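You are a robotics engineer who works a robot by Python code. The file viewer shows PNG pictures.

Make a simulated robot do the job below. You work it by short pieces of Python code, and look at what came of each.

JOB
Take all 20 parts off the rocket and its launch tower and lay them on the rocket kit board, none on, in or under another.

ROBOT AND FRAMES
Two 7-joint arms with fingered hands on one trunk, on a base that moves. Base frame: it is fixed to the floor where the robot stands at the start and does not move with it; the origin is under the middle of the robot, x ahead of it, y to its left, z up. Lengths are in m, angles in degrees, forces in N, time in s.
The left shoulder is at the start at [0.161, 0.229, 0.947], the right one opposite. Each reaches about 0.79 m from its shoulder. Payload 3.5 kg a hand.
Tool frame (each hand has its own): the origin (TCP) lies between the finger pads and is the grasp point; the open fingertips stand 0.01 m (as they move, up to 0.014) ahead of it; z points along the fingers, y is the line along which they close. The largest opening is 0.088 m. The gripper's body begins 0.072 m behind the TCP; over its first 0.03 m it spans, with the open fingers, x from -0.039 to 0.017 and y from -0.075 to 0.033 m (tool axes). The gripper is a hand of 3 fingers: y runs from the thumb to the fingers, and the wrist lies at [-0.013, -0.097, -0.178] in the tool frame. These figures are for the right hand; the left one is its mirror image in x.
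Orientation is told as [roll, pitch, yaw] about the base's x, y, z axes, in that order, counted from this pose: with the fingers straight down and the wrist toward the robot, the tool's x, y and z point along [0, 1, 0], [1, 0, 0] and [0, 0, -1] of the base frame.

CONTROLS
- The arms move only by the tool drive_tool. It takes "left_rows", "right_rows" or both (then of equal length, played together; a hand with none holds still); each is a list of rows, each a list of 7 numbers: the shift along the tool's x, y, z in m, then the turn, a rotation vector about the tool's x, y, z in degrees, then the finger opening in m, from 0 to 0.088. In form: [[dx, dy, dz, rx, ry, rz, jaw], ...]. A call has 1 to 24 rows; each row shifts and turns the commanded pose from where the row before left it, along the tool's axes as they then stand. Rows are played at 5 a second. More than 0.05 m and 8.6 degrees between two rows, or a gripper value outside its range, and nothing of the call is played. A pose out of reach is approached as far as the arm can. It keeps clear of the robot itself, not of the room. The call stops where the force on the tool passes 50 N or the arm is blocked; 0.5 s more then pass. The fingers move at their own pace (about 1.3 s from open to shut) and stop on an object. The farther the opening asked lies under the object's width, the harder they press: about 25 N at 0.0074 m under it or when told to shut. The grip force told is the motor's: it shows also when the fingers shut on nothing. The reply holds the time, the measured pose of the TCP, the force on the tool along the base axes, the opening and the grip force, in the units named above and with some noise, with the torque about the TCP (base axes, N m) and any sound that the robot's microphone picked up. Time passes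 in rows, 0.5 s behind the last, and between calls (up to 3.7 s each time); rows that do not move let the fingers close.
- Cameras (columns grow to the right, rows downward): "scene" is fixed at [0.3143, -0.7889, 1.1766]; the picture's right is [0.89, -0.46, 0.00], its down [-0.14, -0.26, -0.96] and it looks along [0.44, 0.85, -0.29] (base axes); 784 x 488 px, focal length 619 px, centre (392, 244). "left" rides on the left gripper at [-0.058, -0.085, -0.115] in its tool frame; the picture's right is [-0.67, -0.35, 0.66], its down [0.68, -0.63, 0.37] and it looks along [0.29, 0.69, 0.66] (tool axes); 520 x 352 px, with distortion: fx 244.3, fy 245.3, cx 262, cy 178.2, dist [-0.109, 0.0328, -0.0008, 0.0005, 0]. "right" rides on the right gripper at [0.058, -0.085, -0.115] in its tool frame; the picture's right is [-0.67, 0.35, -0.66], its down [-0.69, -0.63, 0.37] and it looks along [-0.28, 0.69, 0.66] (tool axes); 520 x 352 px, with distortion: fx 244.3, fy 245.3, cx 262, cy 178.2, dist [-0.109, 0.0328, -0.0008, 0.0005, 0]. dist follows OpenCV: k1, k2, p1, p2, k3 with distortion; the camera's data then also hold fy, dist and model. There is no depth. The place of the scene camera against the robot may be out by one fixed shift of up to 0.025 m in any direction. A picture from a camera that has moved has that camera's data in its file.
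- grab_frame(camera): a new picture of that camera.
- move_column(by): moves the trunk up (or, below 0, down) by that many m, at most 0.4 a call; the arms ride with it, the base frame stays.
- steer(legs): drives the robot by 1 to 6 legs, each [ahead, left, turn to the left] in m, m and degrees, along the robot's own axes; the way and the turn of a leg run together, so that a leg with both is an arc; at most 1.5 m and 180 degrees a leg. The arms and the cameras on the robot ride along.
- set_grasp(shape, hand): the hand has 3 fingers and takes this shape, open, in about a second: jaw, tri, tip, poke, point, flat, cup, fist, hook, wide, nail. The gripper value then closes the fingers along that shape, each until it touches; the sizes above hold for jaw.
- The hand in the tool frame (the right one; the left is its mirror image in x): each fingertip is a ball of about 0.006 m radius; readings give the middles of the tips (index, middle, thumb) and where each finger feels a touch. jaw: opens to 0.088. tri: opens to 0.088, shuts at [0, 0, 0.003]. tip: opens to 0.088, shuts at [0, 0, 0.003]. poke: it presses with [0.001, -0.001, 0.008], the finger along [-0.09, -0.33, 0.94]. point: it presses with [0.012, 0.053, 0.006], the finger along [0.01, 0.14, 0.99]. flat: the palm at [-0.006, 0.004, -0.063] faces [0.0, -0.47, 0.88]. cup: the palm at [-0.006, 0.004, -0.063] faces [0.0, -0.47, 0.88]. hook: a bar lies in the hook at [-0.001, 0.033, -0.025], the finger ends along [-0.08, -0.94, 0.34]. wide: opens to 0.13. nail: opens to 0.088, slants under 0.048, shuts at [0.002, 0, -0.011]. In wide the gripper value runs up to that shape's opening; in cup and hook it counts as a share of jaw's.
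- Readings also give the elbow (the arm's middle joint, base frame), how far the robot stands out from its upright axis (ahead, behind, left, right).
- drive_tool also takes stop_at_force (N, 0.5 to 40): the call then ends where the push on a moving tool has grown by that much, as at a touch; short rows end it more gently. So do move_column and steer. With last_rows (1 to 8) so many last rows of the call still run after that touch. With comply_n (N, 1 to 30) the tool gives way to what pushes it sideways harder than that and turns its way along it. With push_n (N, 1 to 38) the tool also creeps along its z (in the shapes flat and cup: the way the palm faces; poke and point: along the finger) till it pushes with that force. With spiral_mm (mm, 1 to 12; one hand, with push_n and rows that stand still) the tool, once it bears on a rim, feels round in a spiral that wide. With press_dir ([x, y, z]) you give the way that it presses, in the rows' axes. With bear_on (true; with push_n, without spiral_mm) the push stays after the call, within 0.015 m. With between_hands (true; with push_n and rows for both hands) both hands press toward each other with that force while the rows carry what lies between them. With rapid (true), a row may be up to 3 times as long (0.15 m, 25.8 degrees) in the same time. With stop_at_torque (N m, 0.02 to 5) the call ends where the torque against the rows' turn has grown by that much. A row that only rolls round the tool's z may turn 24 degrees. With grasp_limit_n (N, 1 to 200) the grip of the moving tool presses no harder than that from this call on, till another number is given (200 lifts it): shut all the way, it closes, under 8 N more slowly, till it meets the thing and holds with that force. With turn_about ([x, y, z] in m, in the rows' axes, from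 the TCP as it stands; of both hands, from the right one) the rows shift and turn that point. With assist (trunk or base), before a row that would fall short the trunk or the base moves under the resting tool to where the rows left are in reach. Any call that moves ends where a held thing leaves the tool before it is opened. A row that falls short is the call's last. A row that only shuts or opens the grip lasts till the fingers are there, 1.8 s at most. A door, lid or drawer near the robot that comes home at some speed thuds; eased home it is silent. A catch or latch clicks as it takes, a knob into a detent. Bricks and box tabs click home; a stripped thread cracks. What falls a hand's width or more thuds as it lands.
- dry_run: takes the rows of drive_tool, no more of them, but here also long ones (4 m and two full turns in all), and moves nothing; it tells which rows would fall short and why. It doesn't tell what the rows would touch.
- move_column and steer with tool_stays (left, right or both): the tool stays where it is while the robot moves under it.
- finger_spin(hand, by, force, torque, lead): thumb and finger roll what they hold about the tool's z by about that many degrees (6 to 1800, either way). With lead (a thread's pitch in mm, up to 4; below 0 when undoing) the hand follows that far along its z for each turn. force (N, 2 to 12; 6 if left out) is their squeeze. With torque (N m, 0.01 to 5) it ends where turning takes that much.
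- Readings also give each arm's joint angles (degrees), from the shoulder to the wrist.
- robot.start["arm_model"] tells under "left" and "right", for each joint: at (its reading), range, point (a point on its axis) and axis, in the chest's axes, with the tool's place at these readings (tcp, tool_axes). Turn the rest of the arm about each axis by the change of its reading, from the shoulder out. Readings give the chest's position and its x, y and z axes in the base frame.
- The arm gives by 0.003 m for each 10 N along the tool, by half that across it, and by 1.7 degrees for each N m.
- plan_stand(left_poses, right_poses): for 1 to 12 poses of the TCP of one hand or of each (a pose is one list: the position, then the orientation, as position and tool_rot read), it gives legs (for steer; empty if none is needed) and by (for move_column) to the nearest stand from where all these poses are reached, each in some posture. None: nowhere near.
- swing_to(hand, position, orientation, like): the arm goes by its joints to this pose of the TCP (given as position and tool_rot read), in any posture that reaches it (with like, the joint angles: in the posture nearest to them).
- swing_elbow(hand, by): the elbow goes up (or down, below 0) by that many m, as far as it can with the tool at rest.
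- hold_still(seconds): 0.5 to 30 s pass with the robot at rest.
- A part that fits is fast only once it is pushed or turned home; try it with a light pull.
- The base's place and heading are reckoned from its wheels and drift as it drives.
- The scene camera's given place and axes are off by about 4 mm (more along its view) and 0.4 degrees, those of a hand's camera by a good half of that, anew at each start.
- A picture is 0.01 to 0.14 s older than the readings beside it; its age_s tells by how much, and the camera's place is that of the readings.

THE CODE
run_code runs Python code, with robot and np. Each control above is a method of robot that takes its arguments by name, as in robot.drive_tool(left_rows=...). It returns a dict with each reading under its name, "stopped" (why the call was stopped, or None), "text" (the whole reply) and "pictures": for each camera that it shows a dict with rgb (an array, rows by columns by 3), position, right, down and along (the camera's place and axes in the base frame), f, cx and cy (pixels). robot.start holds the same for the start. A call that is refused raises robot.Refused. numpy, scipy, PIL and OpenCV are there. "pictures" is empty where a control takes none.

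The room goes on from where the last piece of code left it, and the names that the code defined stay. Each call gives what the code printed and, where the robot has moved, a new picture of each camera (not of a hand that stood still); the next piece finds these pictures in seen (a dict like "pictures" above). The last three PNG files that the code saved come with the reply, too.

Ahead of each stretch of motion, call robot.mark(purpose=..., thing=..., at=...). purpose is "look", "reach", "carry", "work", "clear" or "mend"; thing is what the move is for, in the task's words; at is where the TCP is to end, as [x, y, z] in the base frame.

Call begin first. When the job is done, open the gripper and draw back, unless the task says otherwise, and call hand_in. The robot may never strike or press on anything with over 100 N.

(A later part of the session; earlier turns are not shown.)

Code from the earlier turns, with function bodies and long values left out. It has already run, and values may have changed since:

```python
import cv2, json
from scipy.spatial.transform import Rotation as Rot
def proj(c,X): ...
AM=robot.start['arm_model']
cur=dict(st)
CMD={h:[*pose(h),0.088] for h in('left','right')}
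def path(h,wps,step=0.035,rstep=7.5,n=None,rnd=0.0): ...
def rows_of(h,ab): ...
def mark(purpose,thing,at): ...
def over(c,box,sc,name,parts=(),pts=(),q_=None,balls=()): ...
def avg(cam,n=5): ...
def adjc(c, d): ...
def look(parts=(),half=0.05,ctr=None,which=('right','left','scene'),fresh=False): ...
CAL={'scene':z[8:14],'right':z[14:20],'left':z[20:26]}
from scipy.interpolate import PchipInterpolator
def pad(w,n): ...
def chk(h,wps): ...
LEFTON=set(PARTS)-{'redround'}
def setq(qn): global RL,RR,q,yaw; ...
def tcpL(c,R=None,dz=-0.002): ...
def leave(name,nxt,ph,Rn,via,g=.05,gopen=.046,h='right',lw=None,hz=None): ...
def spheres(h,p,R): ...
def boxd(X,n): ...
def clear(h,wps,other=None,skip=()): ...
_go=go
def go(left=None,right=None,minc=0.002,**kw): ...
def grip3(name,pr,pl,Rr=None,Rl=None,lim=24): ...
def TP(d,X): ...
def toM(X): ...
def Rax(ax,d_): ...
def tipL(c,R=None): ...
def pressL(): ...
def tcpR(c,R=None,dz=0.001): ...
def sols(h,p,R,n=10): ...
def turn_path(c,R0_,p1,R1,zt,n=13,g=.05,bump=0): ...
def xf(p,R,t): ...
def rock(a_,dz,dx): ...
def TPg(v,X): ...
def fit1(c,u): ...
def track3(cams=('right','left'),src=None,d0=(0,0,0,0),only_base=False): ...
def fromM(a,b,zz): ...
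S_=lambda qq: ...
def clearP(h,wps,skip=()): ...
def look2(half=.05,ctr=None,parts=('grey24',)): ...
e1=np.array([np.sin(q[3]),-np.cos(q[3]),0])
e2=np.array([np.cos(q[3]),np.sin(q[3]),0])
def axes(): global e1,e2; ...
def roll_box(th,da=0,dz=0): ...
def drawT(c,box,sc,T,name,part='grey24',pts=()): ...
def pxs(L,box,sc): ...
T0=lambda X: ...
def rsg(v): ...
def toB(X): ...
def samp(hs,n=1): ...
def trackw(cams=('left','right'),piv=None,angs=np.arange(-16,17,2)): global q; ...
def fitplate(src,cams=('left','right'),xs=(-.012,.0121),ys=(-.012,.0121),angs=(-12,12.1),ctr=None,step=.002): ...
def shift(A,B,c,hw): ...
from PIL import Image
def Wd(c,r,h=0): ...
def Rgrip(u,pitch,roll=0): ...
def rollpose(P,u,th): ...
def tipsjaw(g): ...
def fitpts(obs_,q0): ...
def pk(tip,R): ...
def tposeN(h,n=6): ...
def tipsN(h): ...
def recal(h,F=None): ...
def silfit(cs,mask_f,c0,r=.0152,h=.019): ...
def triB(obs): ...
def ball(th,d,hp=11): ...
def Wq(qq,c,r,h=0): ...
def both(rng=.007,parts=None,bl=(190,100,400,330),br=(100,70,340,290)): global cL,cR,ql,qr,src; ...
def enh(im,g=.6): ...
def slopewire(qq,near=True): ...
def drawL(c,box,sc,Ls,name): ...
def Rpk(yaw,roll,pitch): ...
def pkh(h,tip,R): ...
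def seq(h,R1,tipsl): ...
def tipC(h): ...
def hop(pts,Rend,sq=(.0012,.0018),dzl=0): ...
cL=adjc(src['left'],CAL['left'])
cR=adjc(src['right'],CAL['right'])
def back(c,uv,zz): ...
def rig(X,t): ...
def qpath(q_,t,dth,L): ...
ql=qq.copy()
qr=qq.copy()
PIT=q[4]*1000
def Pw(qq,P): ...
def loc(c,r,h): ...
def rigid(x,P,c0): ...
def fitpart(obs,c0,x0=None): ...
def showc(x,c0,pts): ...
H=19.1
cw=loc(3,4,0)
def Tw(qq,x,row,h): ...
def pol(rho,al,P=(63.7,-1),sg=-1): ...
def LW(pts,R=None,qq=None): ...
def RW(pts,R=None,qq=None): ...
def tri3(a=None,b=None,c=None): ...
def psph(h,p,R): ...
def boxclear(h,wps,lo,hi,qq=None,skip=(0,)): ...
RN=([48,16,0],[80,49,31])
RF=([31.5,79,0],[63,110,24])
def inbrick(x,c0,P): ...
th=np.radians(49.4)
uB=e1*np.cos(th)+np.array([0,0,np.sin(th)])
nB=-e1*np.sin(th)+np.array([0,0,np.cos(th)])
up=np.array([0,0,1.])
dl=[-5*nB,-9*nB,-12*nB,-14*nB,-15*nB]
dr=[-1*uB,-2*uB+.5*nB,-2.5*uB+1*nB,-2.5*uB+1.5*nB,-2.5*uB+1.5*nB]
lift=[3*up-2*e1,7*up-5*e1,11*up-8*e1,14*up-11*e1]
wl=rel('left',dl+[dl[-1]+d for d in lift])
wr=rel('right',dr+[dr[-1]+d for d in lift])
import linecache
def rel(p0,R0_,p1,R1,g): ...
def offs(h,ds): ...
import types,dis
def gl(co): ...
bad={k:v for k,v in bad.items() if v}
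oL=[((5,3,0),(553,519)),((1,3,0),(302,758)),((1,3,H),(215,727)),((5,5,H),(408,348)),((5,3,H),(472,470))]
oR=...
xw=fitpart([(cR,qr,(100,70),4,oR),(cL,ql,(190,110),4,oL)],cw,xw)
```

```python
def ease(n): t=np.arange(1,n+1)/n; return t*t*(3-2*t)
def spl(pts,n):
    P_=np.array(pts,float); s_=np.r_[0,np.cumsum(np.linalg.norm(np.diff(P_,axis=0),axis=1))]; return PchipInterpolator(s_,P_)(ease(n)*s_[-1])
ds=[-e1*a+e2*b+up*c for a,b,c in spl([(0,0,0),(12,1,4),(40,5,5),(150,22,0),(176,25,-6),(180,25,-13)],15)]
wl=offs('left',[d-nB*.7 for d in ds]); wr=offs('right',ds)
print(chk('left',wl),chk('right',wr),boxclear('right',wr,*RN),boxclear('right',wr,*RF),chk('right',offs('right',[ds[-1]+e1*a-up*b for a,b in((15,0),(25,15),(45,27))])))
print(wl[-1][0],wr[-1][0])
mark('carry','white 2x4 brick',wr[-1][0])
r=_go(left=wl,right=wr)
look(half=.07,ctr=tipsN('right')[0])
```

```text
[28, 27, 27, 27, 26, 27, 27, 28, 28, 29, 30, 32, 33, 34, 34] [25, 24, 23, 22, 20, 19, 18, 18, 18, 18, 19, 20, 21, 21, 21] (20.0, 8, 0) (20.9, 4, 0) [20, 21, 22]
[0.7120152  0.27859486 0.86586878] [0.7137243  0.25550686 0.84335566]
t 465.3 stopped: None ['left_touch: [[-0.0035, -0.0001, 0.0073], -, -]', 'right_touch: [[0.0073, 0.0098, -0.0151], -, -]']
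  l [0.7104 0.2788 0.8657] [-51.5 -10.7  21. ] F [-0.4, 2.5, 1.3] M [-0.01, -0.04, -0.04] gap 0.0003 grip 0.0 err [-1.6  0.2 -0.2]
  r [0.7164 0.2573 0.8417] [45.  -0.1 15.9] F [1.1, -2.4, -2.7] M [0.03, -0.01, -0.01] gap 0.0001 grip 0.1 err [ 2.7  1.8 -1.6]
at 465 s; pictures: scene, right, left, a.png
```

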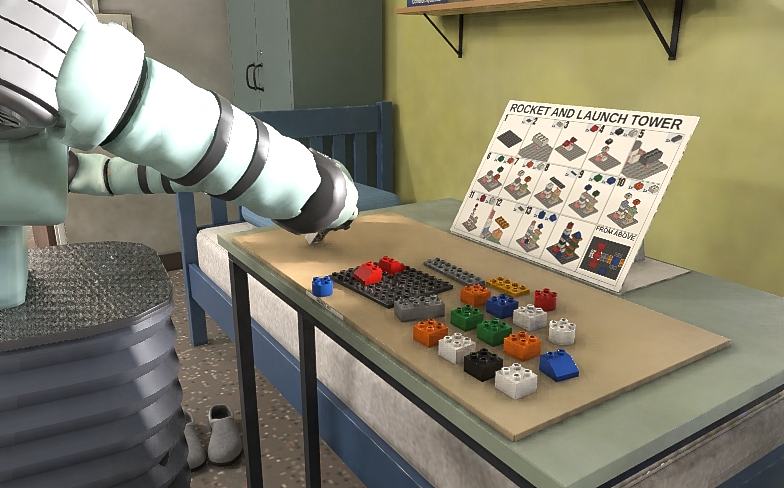

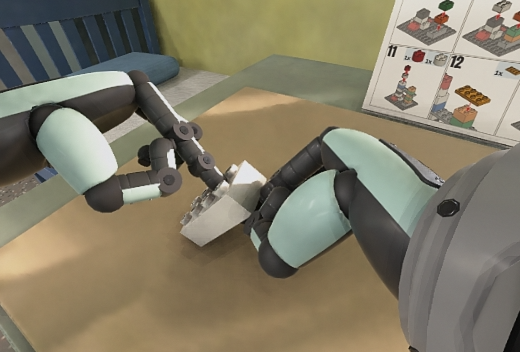

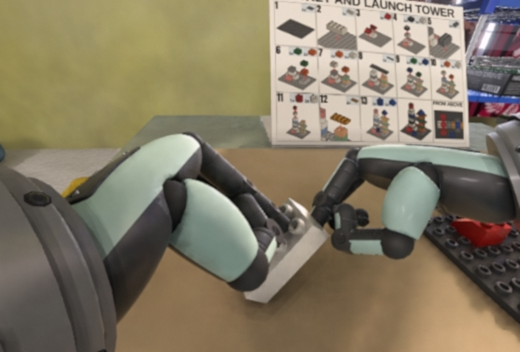

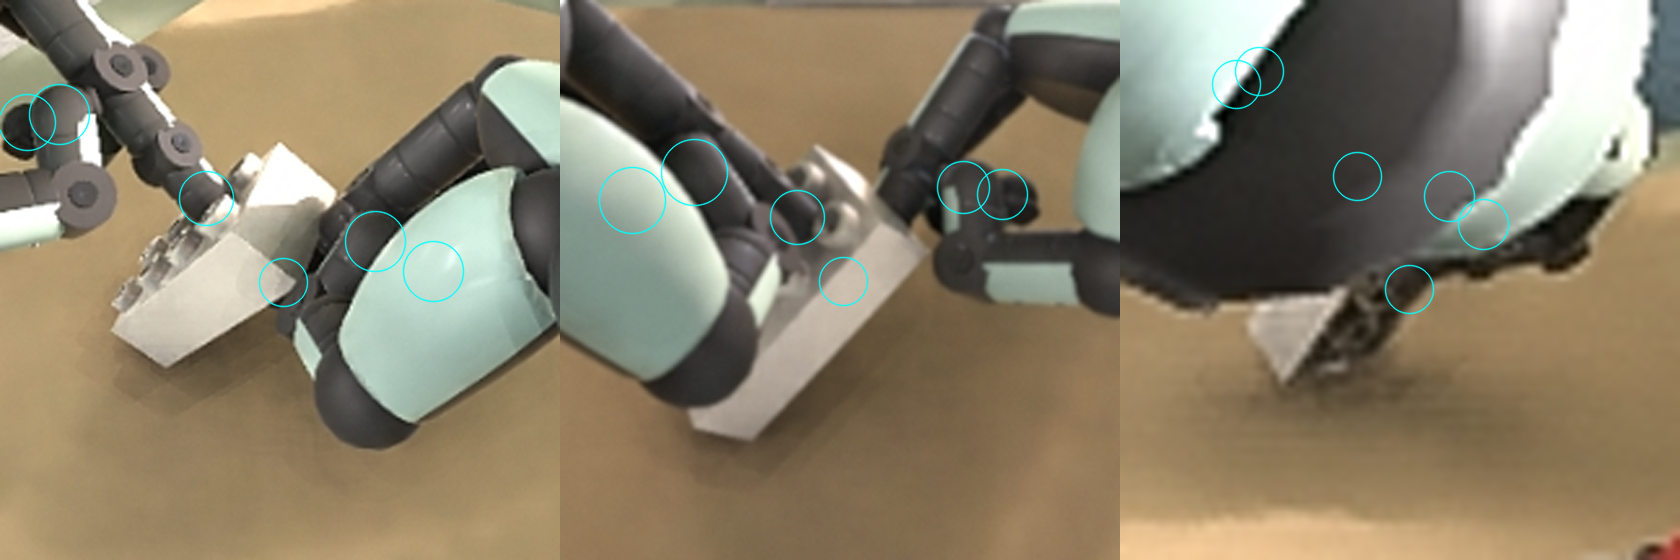

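```python
cL=adjc(avg('left',3),CAL['left']); cR=adjc(avg('right',3),CAL['right'])
oL=[((5,3,0),(328,236)),((1,3,0),(266,304)),((1,3,H),(243,298)),((5,5,H),(290,198)),((5,3,H),(313,224))]
oR=[((1,3,0),(200,247)),((1,3,H),(180,233)),((5,3,H),(228,193)),((5,5,H),(245,160)),((5,3,0),(253,216)),((5,5,0),(266,180))]
xw=fitpart([(cR,qr,(0,0),1,oR),(cL,ql,(0,0),1,oL)],cw,xw+[-180,25,-13,0,0,0]); showc(xw,cw,[(1,3,0),(1,5,0),(5,3,0),(5,5,0),(5,4,0)])
setq(qr);axes(); print(toB(tipsN('right')[0]),toB(tipC('right')));setq(ql);axes()
def drawpart(c,qq,x,c0,box,sc,name,ext):
    im=over(c,box,sc,None); (c0_,c1_,r0,r1)=ext
    V={(i,j,k):loc((c0_,c1_)[i],(r0,r1)[j],(0,H)[k]) for i in(0,1) for j in(0,1) for k in(0,1)}
    for a in V:
        for b in V:
            if a<b and sum(np.array(a)!=np.array(b))==1:
                uv=(proj(c,Pw(qq,rigid(x,np.linspace(V[a],V[b],5),c0)))-box[:2]+.5)*sc-.5
                cv2.polylines(im,[np.round(uv*16).astype(np.int32)],False,(255,0,255),1,cv2.LINE_AA,4)
    Image.fromarray(im).save(name)
drawpart(cR,qr,xw,cw,(160,140,290,270),6,'/tmp/a.png',(1,5,3,5)); drawpart(cL,ql,xw,cw,(225,185,355,315),6,'/tmp/b.png',(1,5,3,5))
```

```text
shift [-200.2   22.    20.1] rot [  1.1 -49.7   8.3] rms 2.89
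(1, 3, 0) -> (np.float64(-10.83), np.float64(4.16), np.float64(-3.3))
(1, 5, 0) -> (np.float64(-11.1), np.float64(6.14), np.float64(-4.6))
(5, 3, 0) -> (np.float64(-8.28), np.float64(4.64), np.float64(44.8))
(5, 5, 0) -> (np.float64(-8.55), np.float64(6.62), np.float64(43.4))
(5, 4, 0) -> (np.float64(-8.42), np.float64(5.63), np.float64(44.1))
[[-9.13  5.49 24.2 ]] [[-9.04  5.16 26.4 ]]
at 465 s; pictures: a.png, b.png
```

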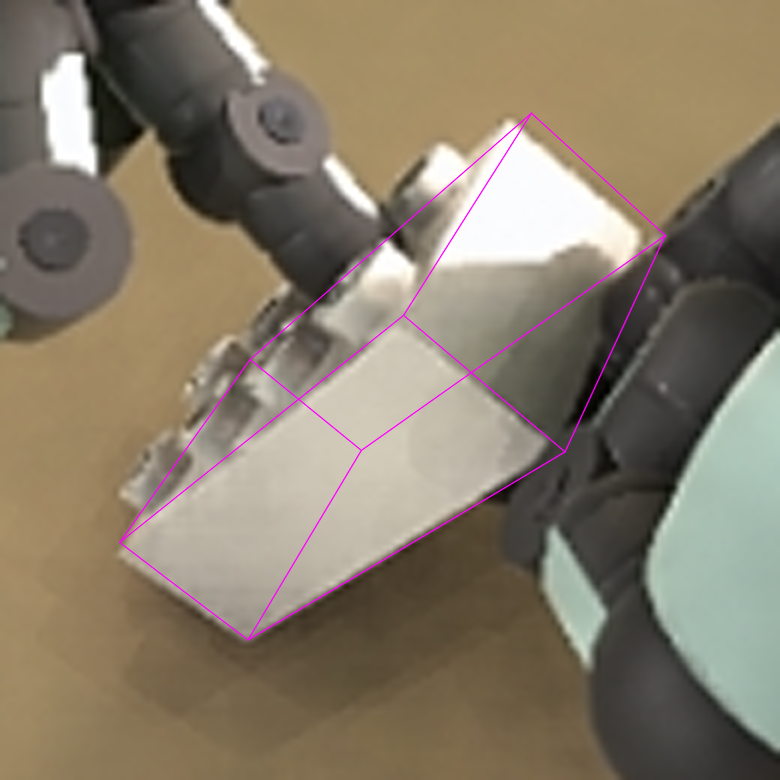

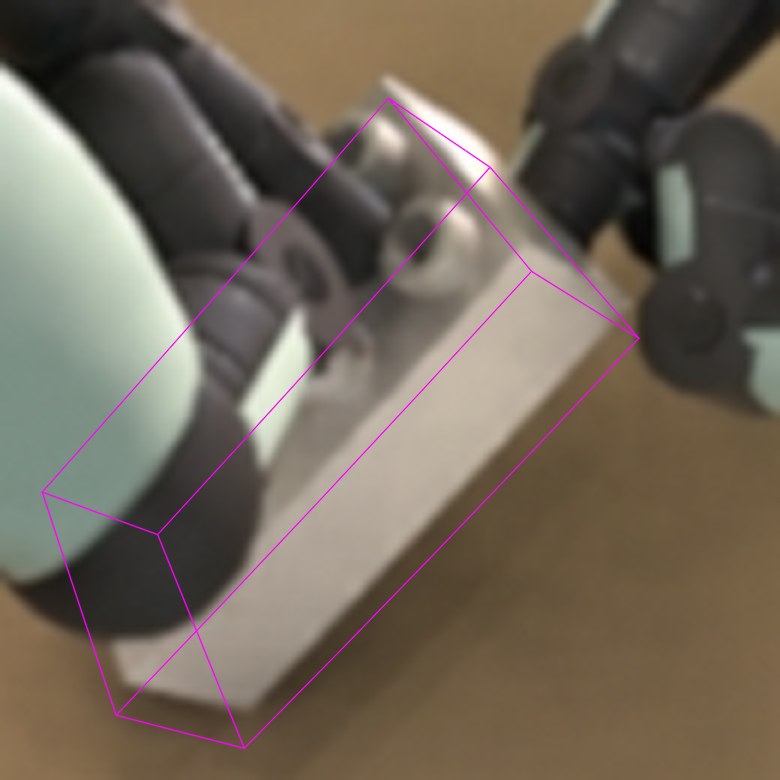

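```python
cur_=np.array([28,30.7])
pts=[(28,29),(28,29),(28,29),(33,29),(39,28.5),(45,26),(50,21.5),(54.5,15),(58,9),(63,7),(69,7),(76,8),(84,12)]
wr=offs('right',[e1*(a-cur_[0])+up*(b-cur_[1]) for a,b in pts])
wl=pad(offs('left',[-up*1.7,-up*1.7+nB*4,-up*1.7+nB*10,nB*16,nB*20]),len(wr))
print(chk('left',wl),chk('right',wr))
mark('carry','white 2x4 brick',wr[-1][0])
r=_go(left=wl,right=wr)
look(half=.08,ctr=tipsN('right')[0]-e1*.03)
```

```text
[34, 34, 33, 33, 33, 33, 33, 33, 33, 33, 33, 33, 33] [21, 21, 21, 21, 20, 20, 20, 20, 21, 21, 21, 21, 21]
t 468.9 stopped: None []
  l [0.7081 0.293  0.8781] [-51.3 -10.8  20.9] F [0.7, 0.4, 0.1] M [-0.02, 0.03, 0.01] gap 0.0003 grip 0.0 err [-1.  -0.5 -0.8]
  r [0.7264 0.2024 0.8262] [44.9 -0.2 15.9] F [-0.1, -0.6, 0.4] M [0.01, 0.0, 0.04] gap 0.0001 grip 0.2 err [1.7 1.8 1.5]
at 469 s; pictures: scene, right, left, a.png
```

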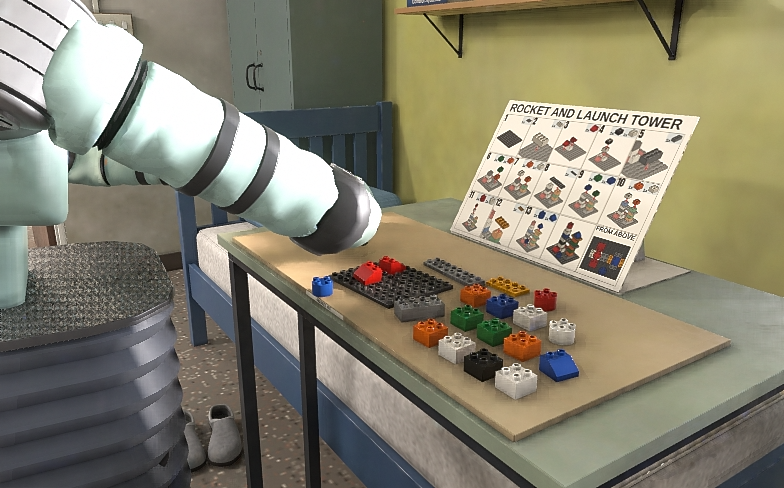

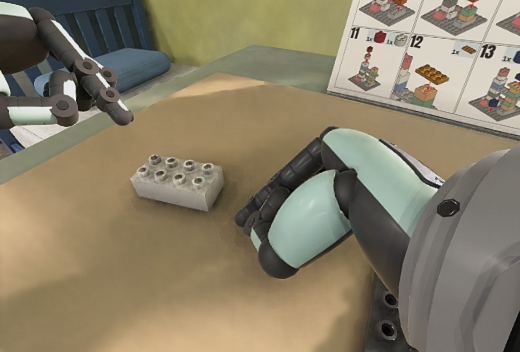

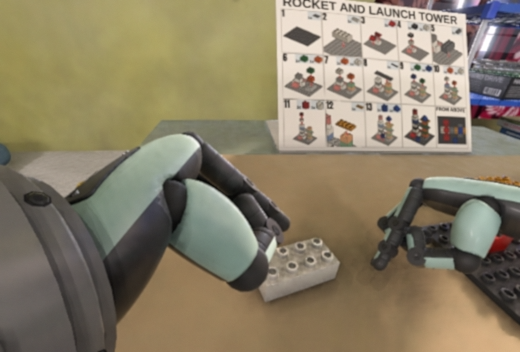

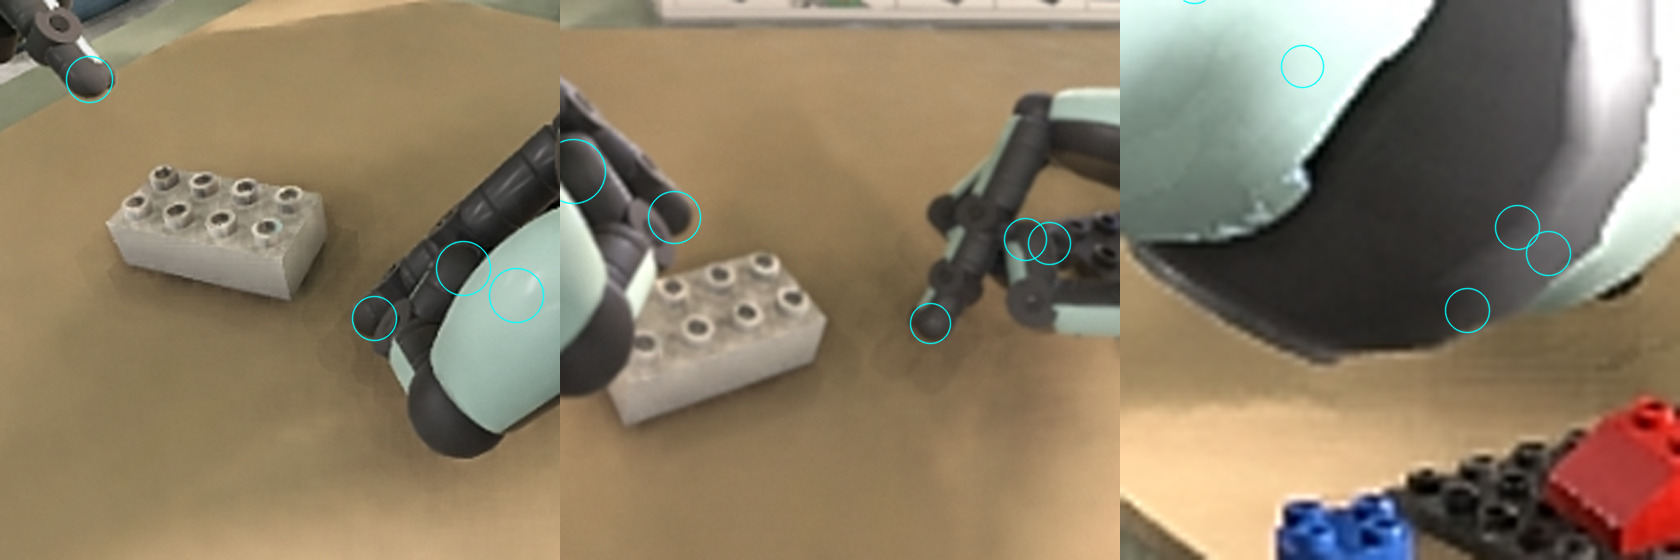

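```python
LEFTON.discard('white24')
setq(qr);axes(); r0=toB(tipC('right'))[0]*[PIT,1,1]; setq(ql);axes(); l0=toB(tipC('left'))[0]*[PIT,1,1]; print(r0,l0)
def splr(pts,n):
    P_=np.array(pts,float)*[1,PIT,1]; return [tuple(v) for v in spl(P_,n)/[1,PIT,1]]
wr=RW(splr([r0,(-70,5.4,22),(-20,5.7,42),(50,5.8,42),(73,5.8,32),(74,5.8,15)],13))
wl=LW(splr([l0,(-150,5.7,62),(-40,6,45),(8,6,24),(15.8,6,10)],13)+[(15.8,6,5)])
wr=pad(wr,len(wl))
print(chk('left',wl),chk('right',wr),boxclear('right',wr,*RN,skip=()),boxclear('right',wr,*RF,skip=()),boxclear('left',wl,*RF,skip=()),clear('right',wr,wl)[1])
print(min(np.linalg.norm(psph('left',a[0],a[1])[0][:,None]-psph('right',b[0],b[1])[0],axis=2).min() for a,b in zip(wl,wr)))
mark('reach','far red slope',wr[-1][0])
r=_go(left=wl,right=wr)
both(rng=.005,parts=('base','redfar'),bl=(190,110,420,340))
```

```text
[-86.59595344   5.23         7.7       ] [-172.08776904    5.73         62.3       ]
[33, 32, 31, 31, 31, 31, 32, 34, 35, 37, 39, 41, 41, 42] [21, 22, 23, 24, 27, 30, 33, 37, 41, 47, 49, 51, 51, 51] (23.3, 8, 12) (7.2, 0, 11) (10.4, 0, 13) (np.float64(0.11), 'hand', [0, 0], 12)
0.06033581789618459
t 472.9 stopped: None ['left_touch: [[0.0026, 0.0016, 0.0082], -, -]']
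  l [0.7485 0.1097 0.8207] [-51.4 -10.8  20.9] F [0.8, -1.6, 3.3] M [0.12, 0.12, 0.03] gap 0.0003 grip 0.1 err [-1.6 -0.4 -0.8]
  r [0.7638 0.0459 0.8334] [45.1 -0.2 15.9] F [0.3, 0.3, -0.6] M [0.02, 0.02, 0.01] gap 0.0001 grip 0.0 err [1.6 1.7 1.4]
track ('right',) [0.4 0.6] 0.66 score 24.5 at0 18.5
R tips [[4.67, 5.87, 16.8], [7.01, 5.91, 40.3], [6.23, 5.82, 45.1]]
track ('left',) [-1.   2.3] -0.38 score 27.7 at0 9.3
L tips [[1.18, 5.91, 3.4], [-1.2, 5.1, 23.3], [-0.47, 5.1, 28.6]] drift [10.5 12.2] 3.6
at 473 s; pictures: scene, right, left, b.png, a.png
```

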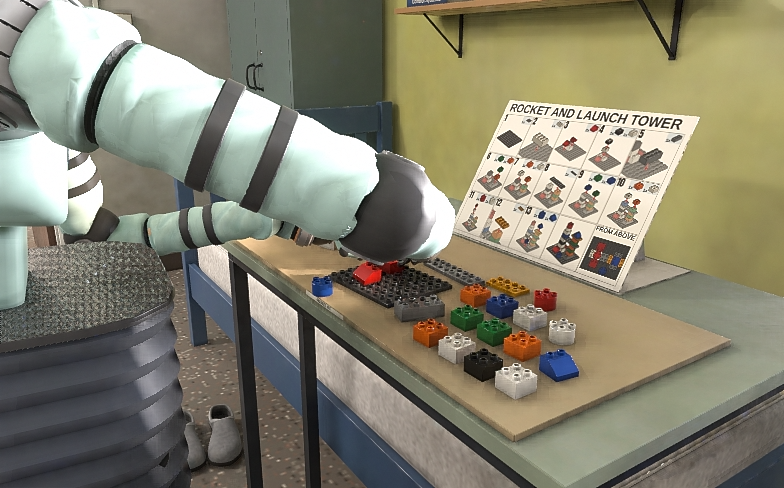

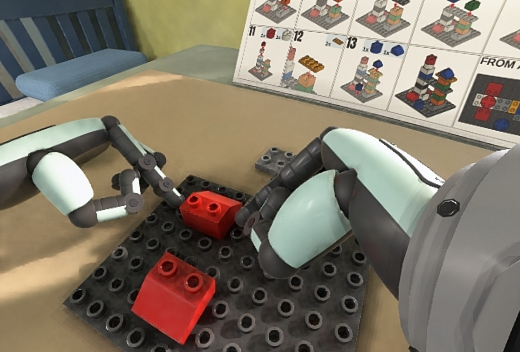

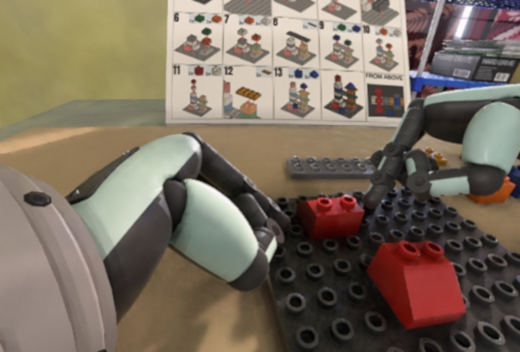

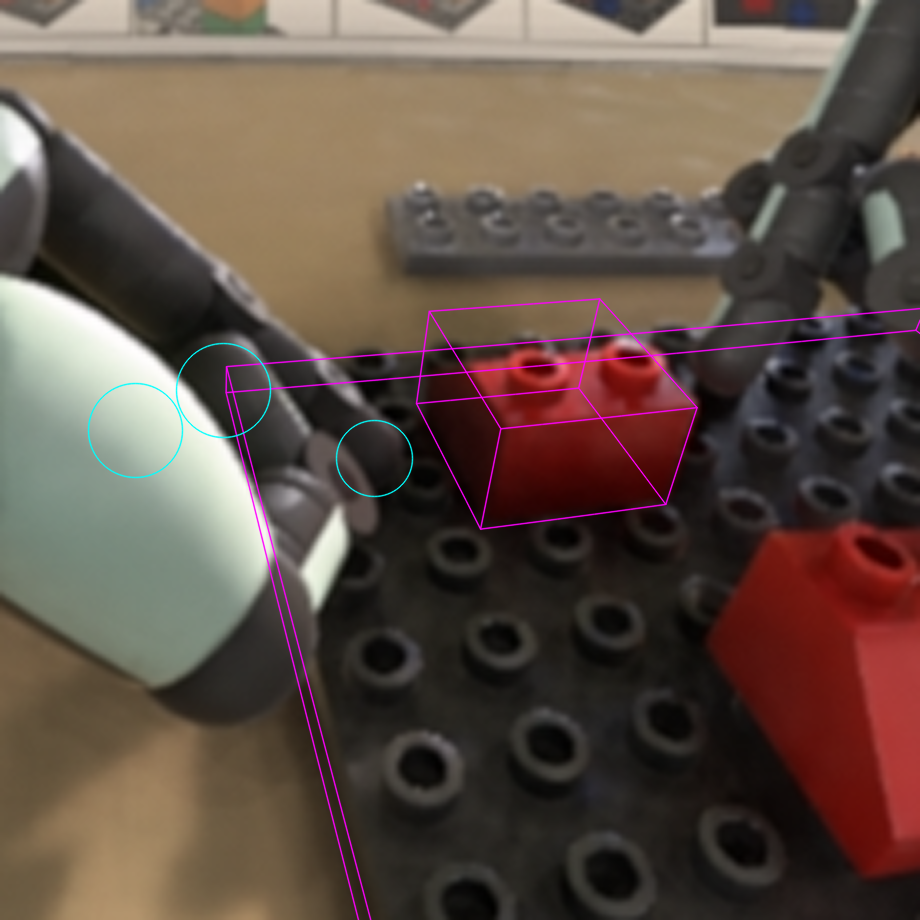

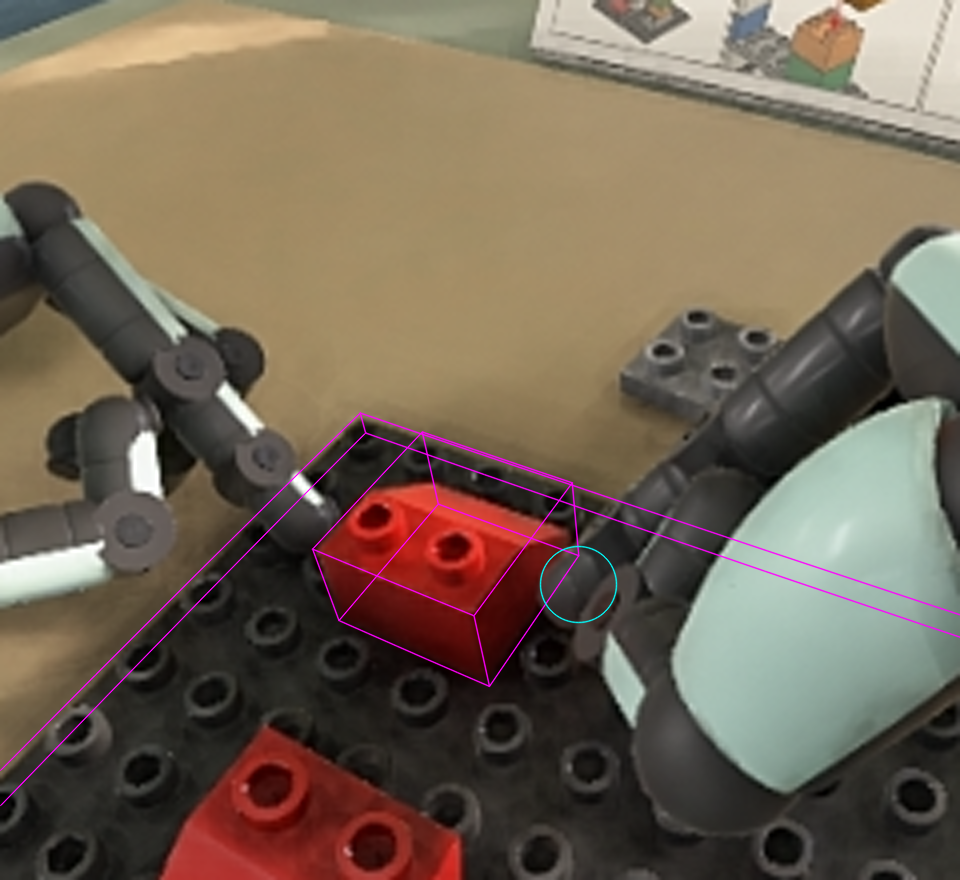

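```python
dl=[-3*up+e2*1,-6*up+e2*1.5,-9*up+e2*1.5,-11.5*up+e2*1.5+e1*.5,-12*up+e2*1.5+e1*1,-12*up+e2*1.5+e1*2,-12*up+e2*1.5+e1*3]
b=-2.3*up-1.5*e2
dr=[b*.5-e1*1,b-e1*3,b-e1*5,b-e1*7,b-e1*9.5,b-e1*12,b-e1*14,b-e1*16,b-e1*17.5+up*.7,b-e1*18.5+up*1.5]
wr=offs('right',dr); wl=pad(offs('left',dl),len(wr))
print(chk('left',wl),chk('right',wr))
mark('work','far red slope',wr[-1][0])
r=_go(left=wl,right=wr)
both(rng=.005,parts=('base','redfar'),bl=(190,110,420,340))
```

```text
[43, 44, 44, 45, 45, 45, 44, 44, 44, 44] [50, 49, 48, 48, 47, 46, 45, 45, 44, 44]
t 475.5 stopped: None ['heard: pop']
  l [0.7493 0.1143 0.819 ] [-52.1 -11.5  21.3] F [-7.9, 20.3, 37.2] M [-0.45, -0.9, 0.33] gap 0.0003 grip 0.1 err [-2.8  6.9  9.4]
  r [0.7572 0.0627 0.8351] [44.9 -0.4 16. ] F [-0.6, -11.0, 5.4] M [0.0, -0.04, -0.06] gap 0.0001 grip 0.1 err [0.  0.7 3.9]
track ('right',) [-0.3  3.2] 0.51 score 22.3 at0 2.5
R tips [[3.82, 5.56, 18.2], [6.1, 5.67, 42.1], [5.31, 5.58, 46.8]]
track ('left',) [0.3 3.6] 0.92 score 25.4 at0 0.9
L tips [[1.09, 6.03, 3.3], [-1.25, 5.22, 21.0], [-0.53, 5.21, 26.5]] drift [10.8 15.7] 4.5
at 476 s; pictures: scene, right, left, b.png, a.png
```

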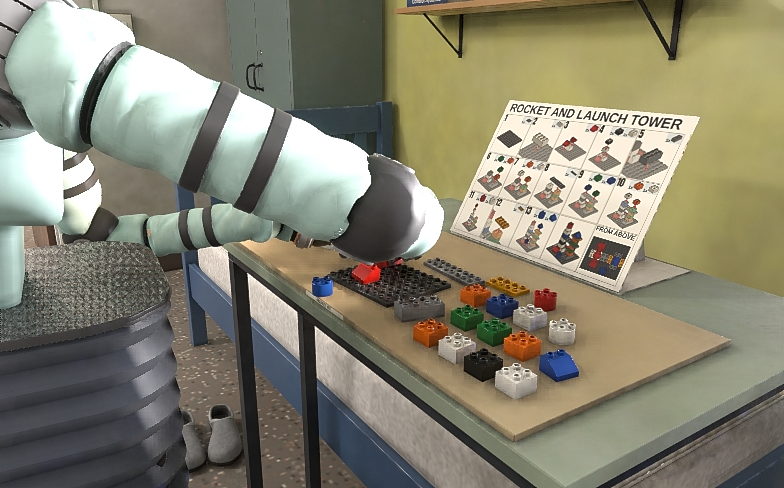

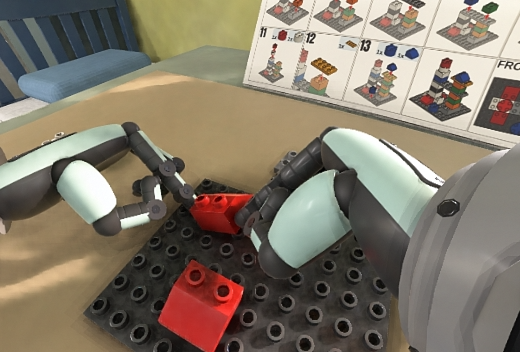

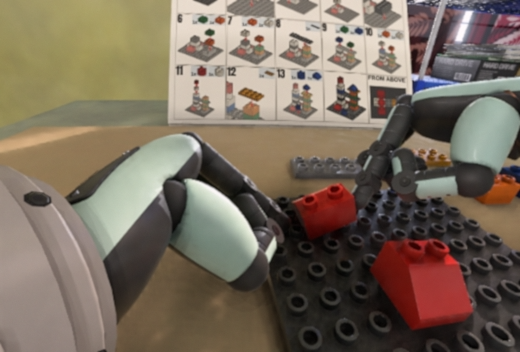

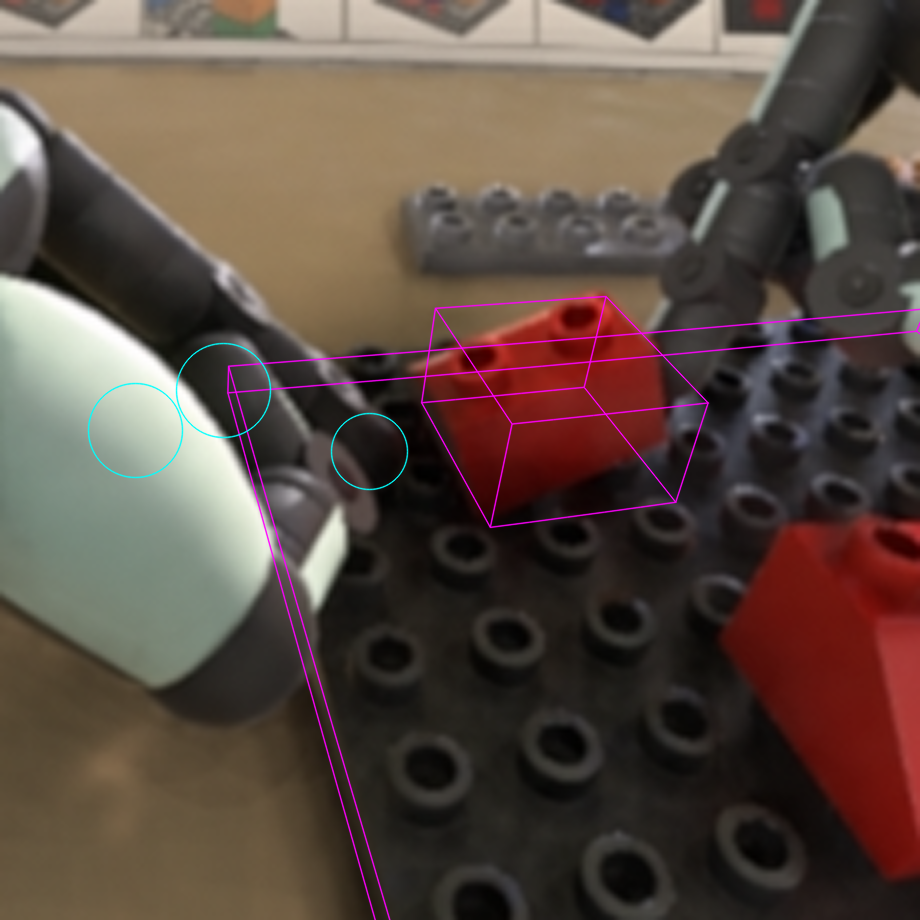

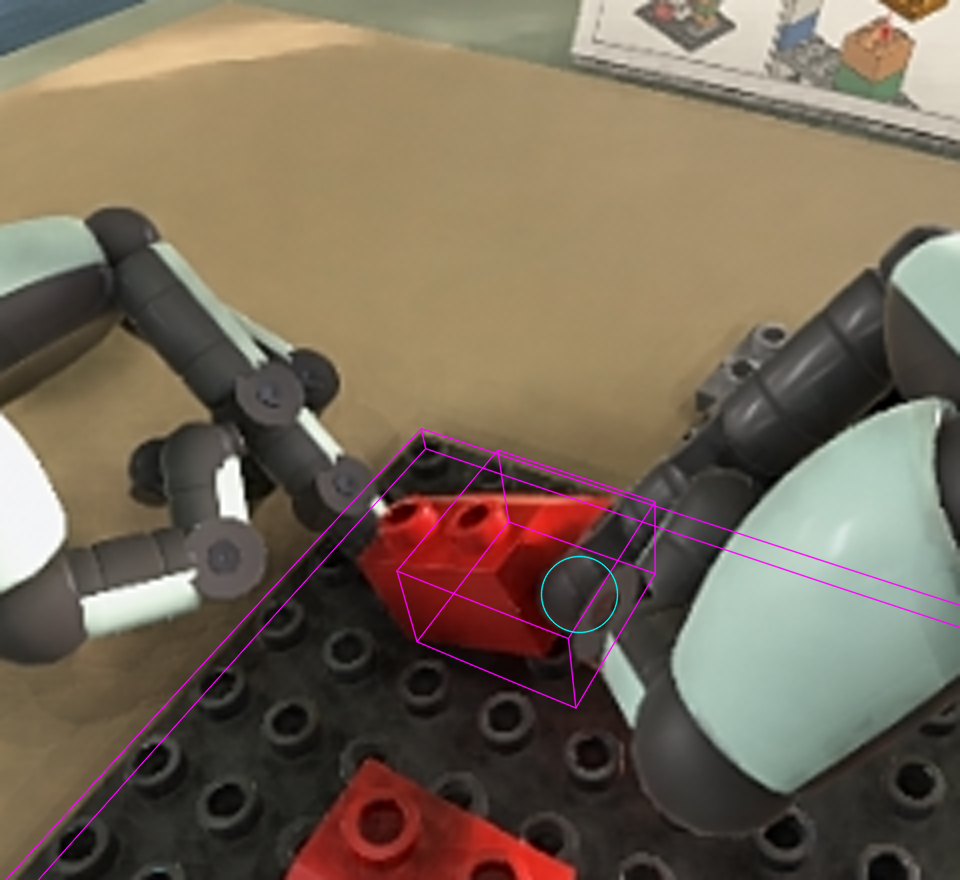

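```python
ks=sorted([k for k in linecache.cache if k.startswith('code')],key=lambda k:int(k[4:]))
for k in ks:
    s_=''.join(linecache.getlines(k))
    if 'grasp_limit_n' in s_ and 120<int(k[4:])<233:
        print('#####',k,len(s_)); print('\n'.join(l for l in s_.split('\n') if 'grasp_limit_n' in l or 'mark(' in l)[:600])
over(cL,(275,165,375,255),9,'/tmp/b.png'); over(cR,(175,170,275,255),9,'/tmp/a.png');
```

```text
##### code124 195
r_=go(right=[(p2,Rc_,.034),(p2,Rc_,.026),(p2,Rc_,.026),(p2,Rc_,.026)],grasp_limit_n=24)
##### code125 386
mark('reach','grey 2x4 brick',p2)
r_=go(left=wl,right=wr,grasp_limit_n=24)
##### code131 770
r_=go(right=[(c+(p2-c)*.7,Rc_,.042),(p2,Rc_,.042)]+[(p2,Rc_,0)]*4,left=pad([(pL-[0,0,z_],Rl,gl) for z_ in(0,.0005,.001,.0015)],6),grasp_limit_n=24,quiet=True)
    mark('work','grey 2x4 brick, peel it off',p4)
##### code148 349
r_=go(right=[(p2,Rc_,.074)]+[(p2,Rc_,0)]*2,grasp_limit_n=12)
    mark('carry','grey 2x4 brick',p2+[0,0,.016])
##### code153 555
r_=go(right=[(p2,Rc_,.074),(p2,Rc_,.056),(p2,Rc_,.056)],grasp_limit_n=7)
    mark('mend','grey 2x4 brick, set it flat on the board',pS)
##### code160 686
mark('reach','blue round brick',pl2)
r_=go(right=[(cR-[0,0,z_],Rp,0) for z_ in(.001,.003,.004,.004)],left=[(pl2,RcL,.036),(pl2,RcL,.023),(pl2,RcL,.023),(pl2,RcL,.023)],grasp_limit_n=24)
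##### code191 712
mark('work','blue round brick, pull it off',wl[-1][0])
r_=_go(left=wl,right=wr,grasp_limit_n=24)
at 476 s; pictures: b.png, a.png
```

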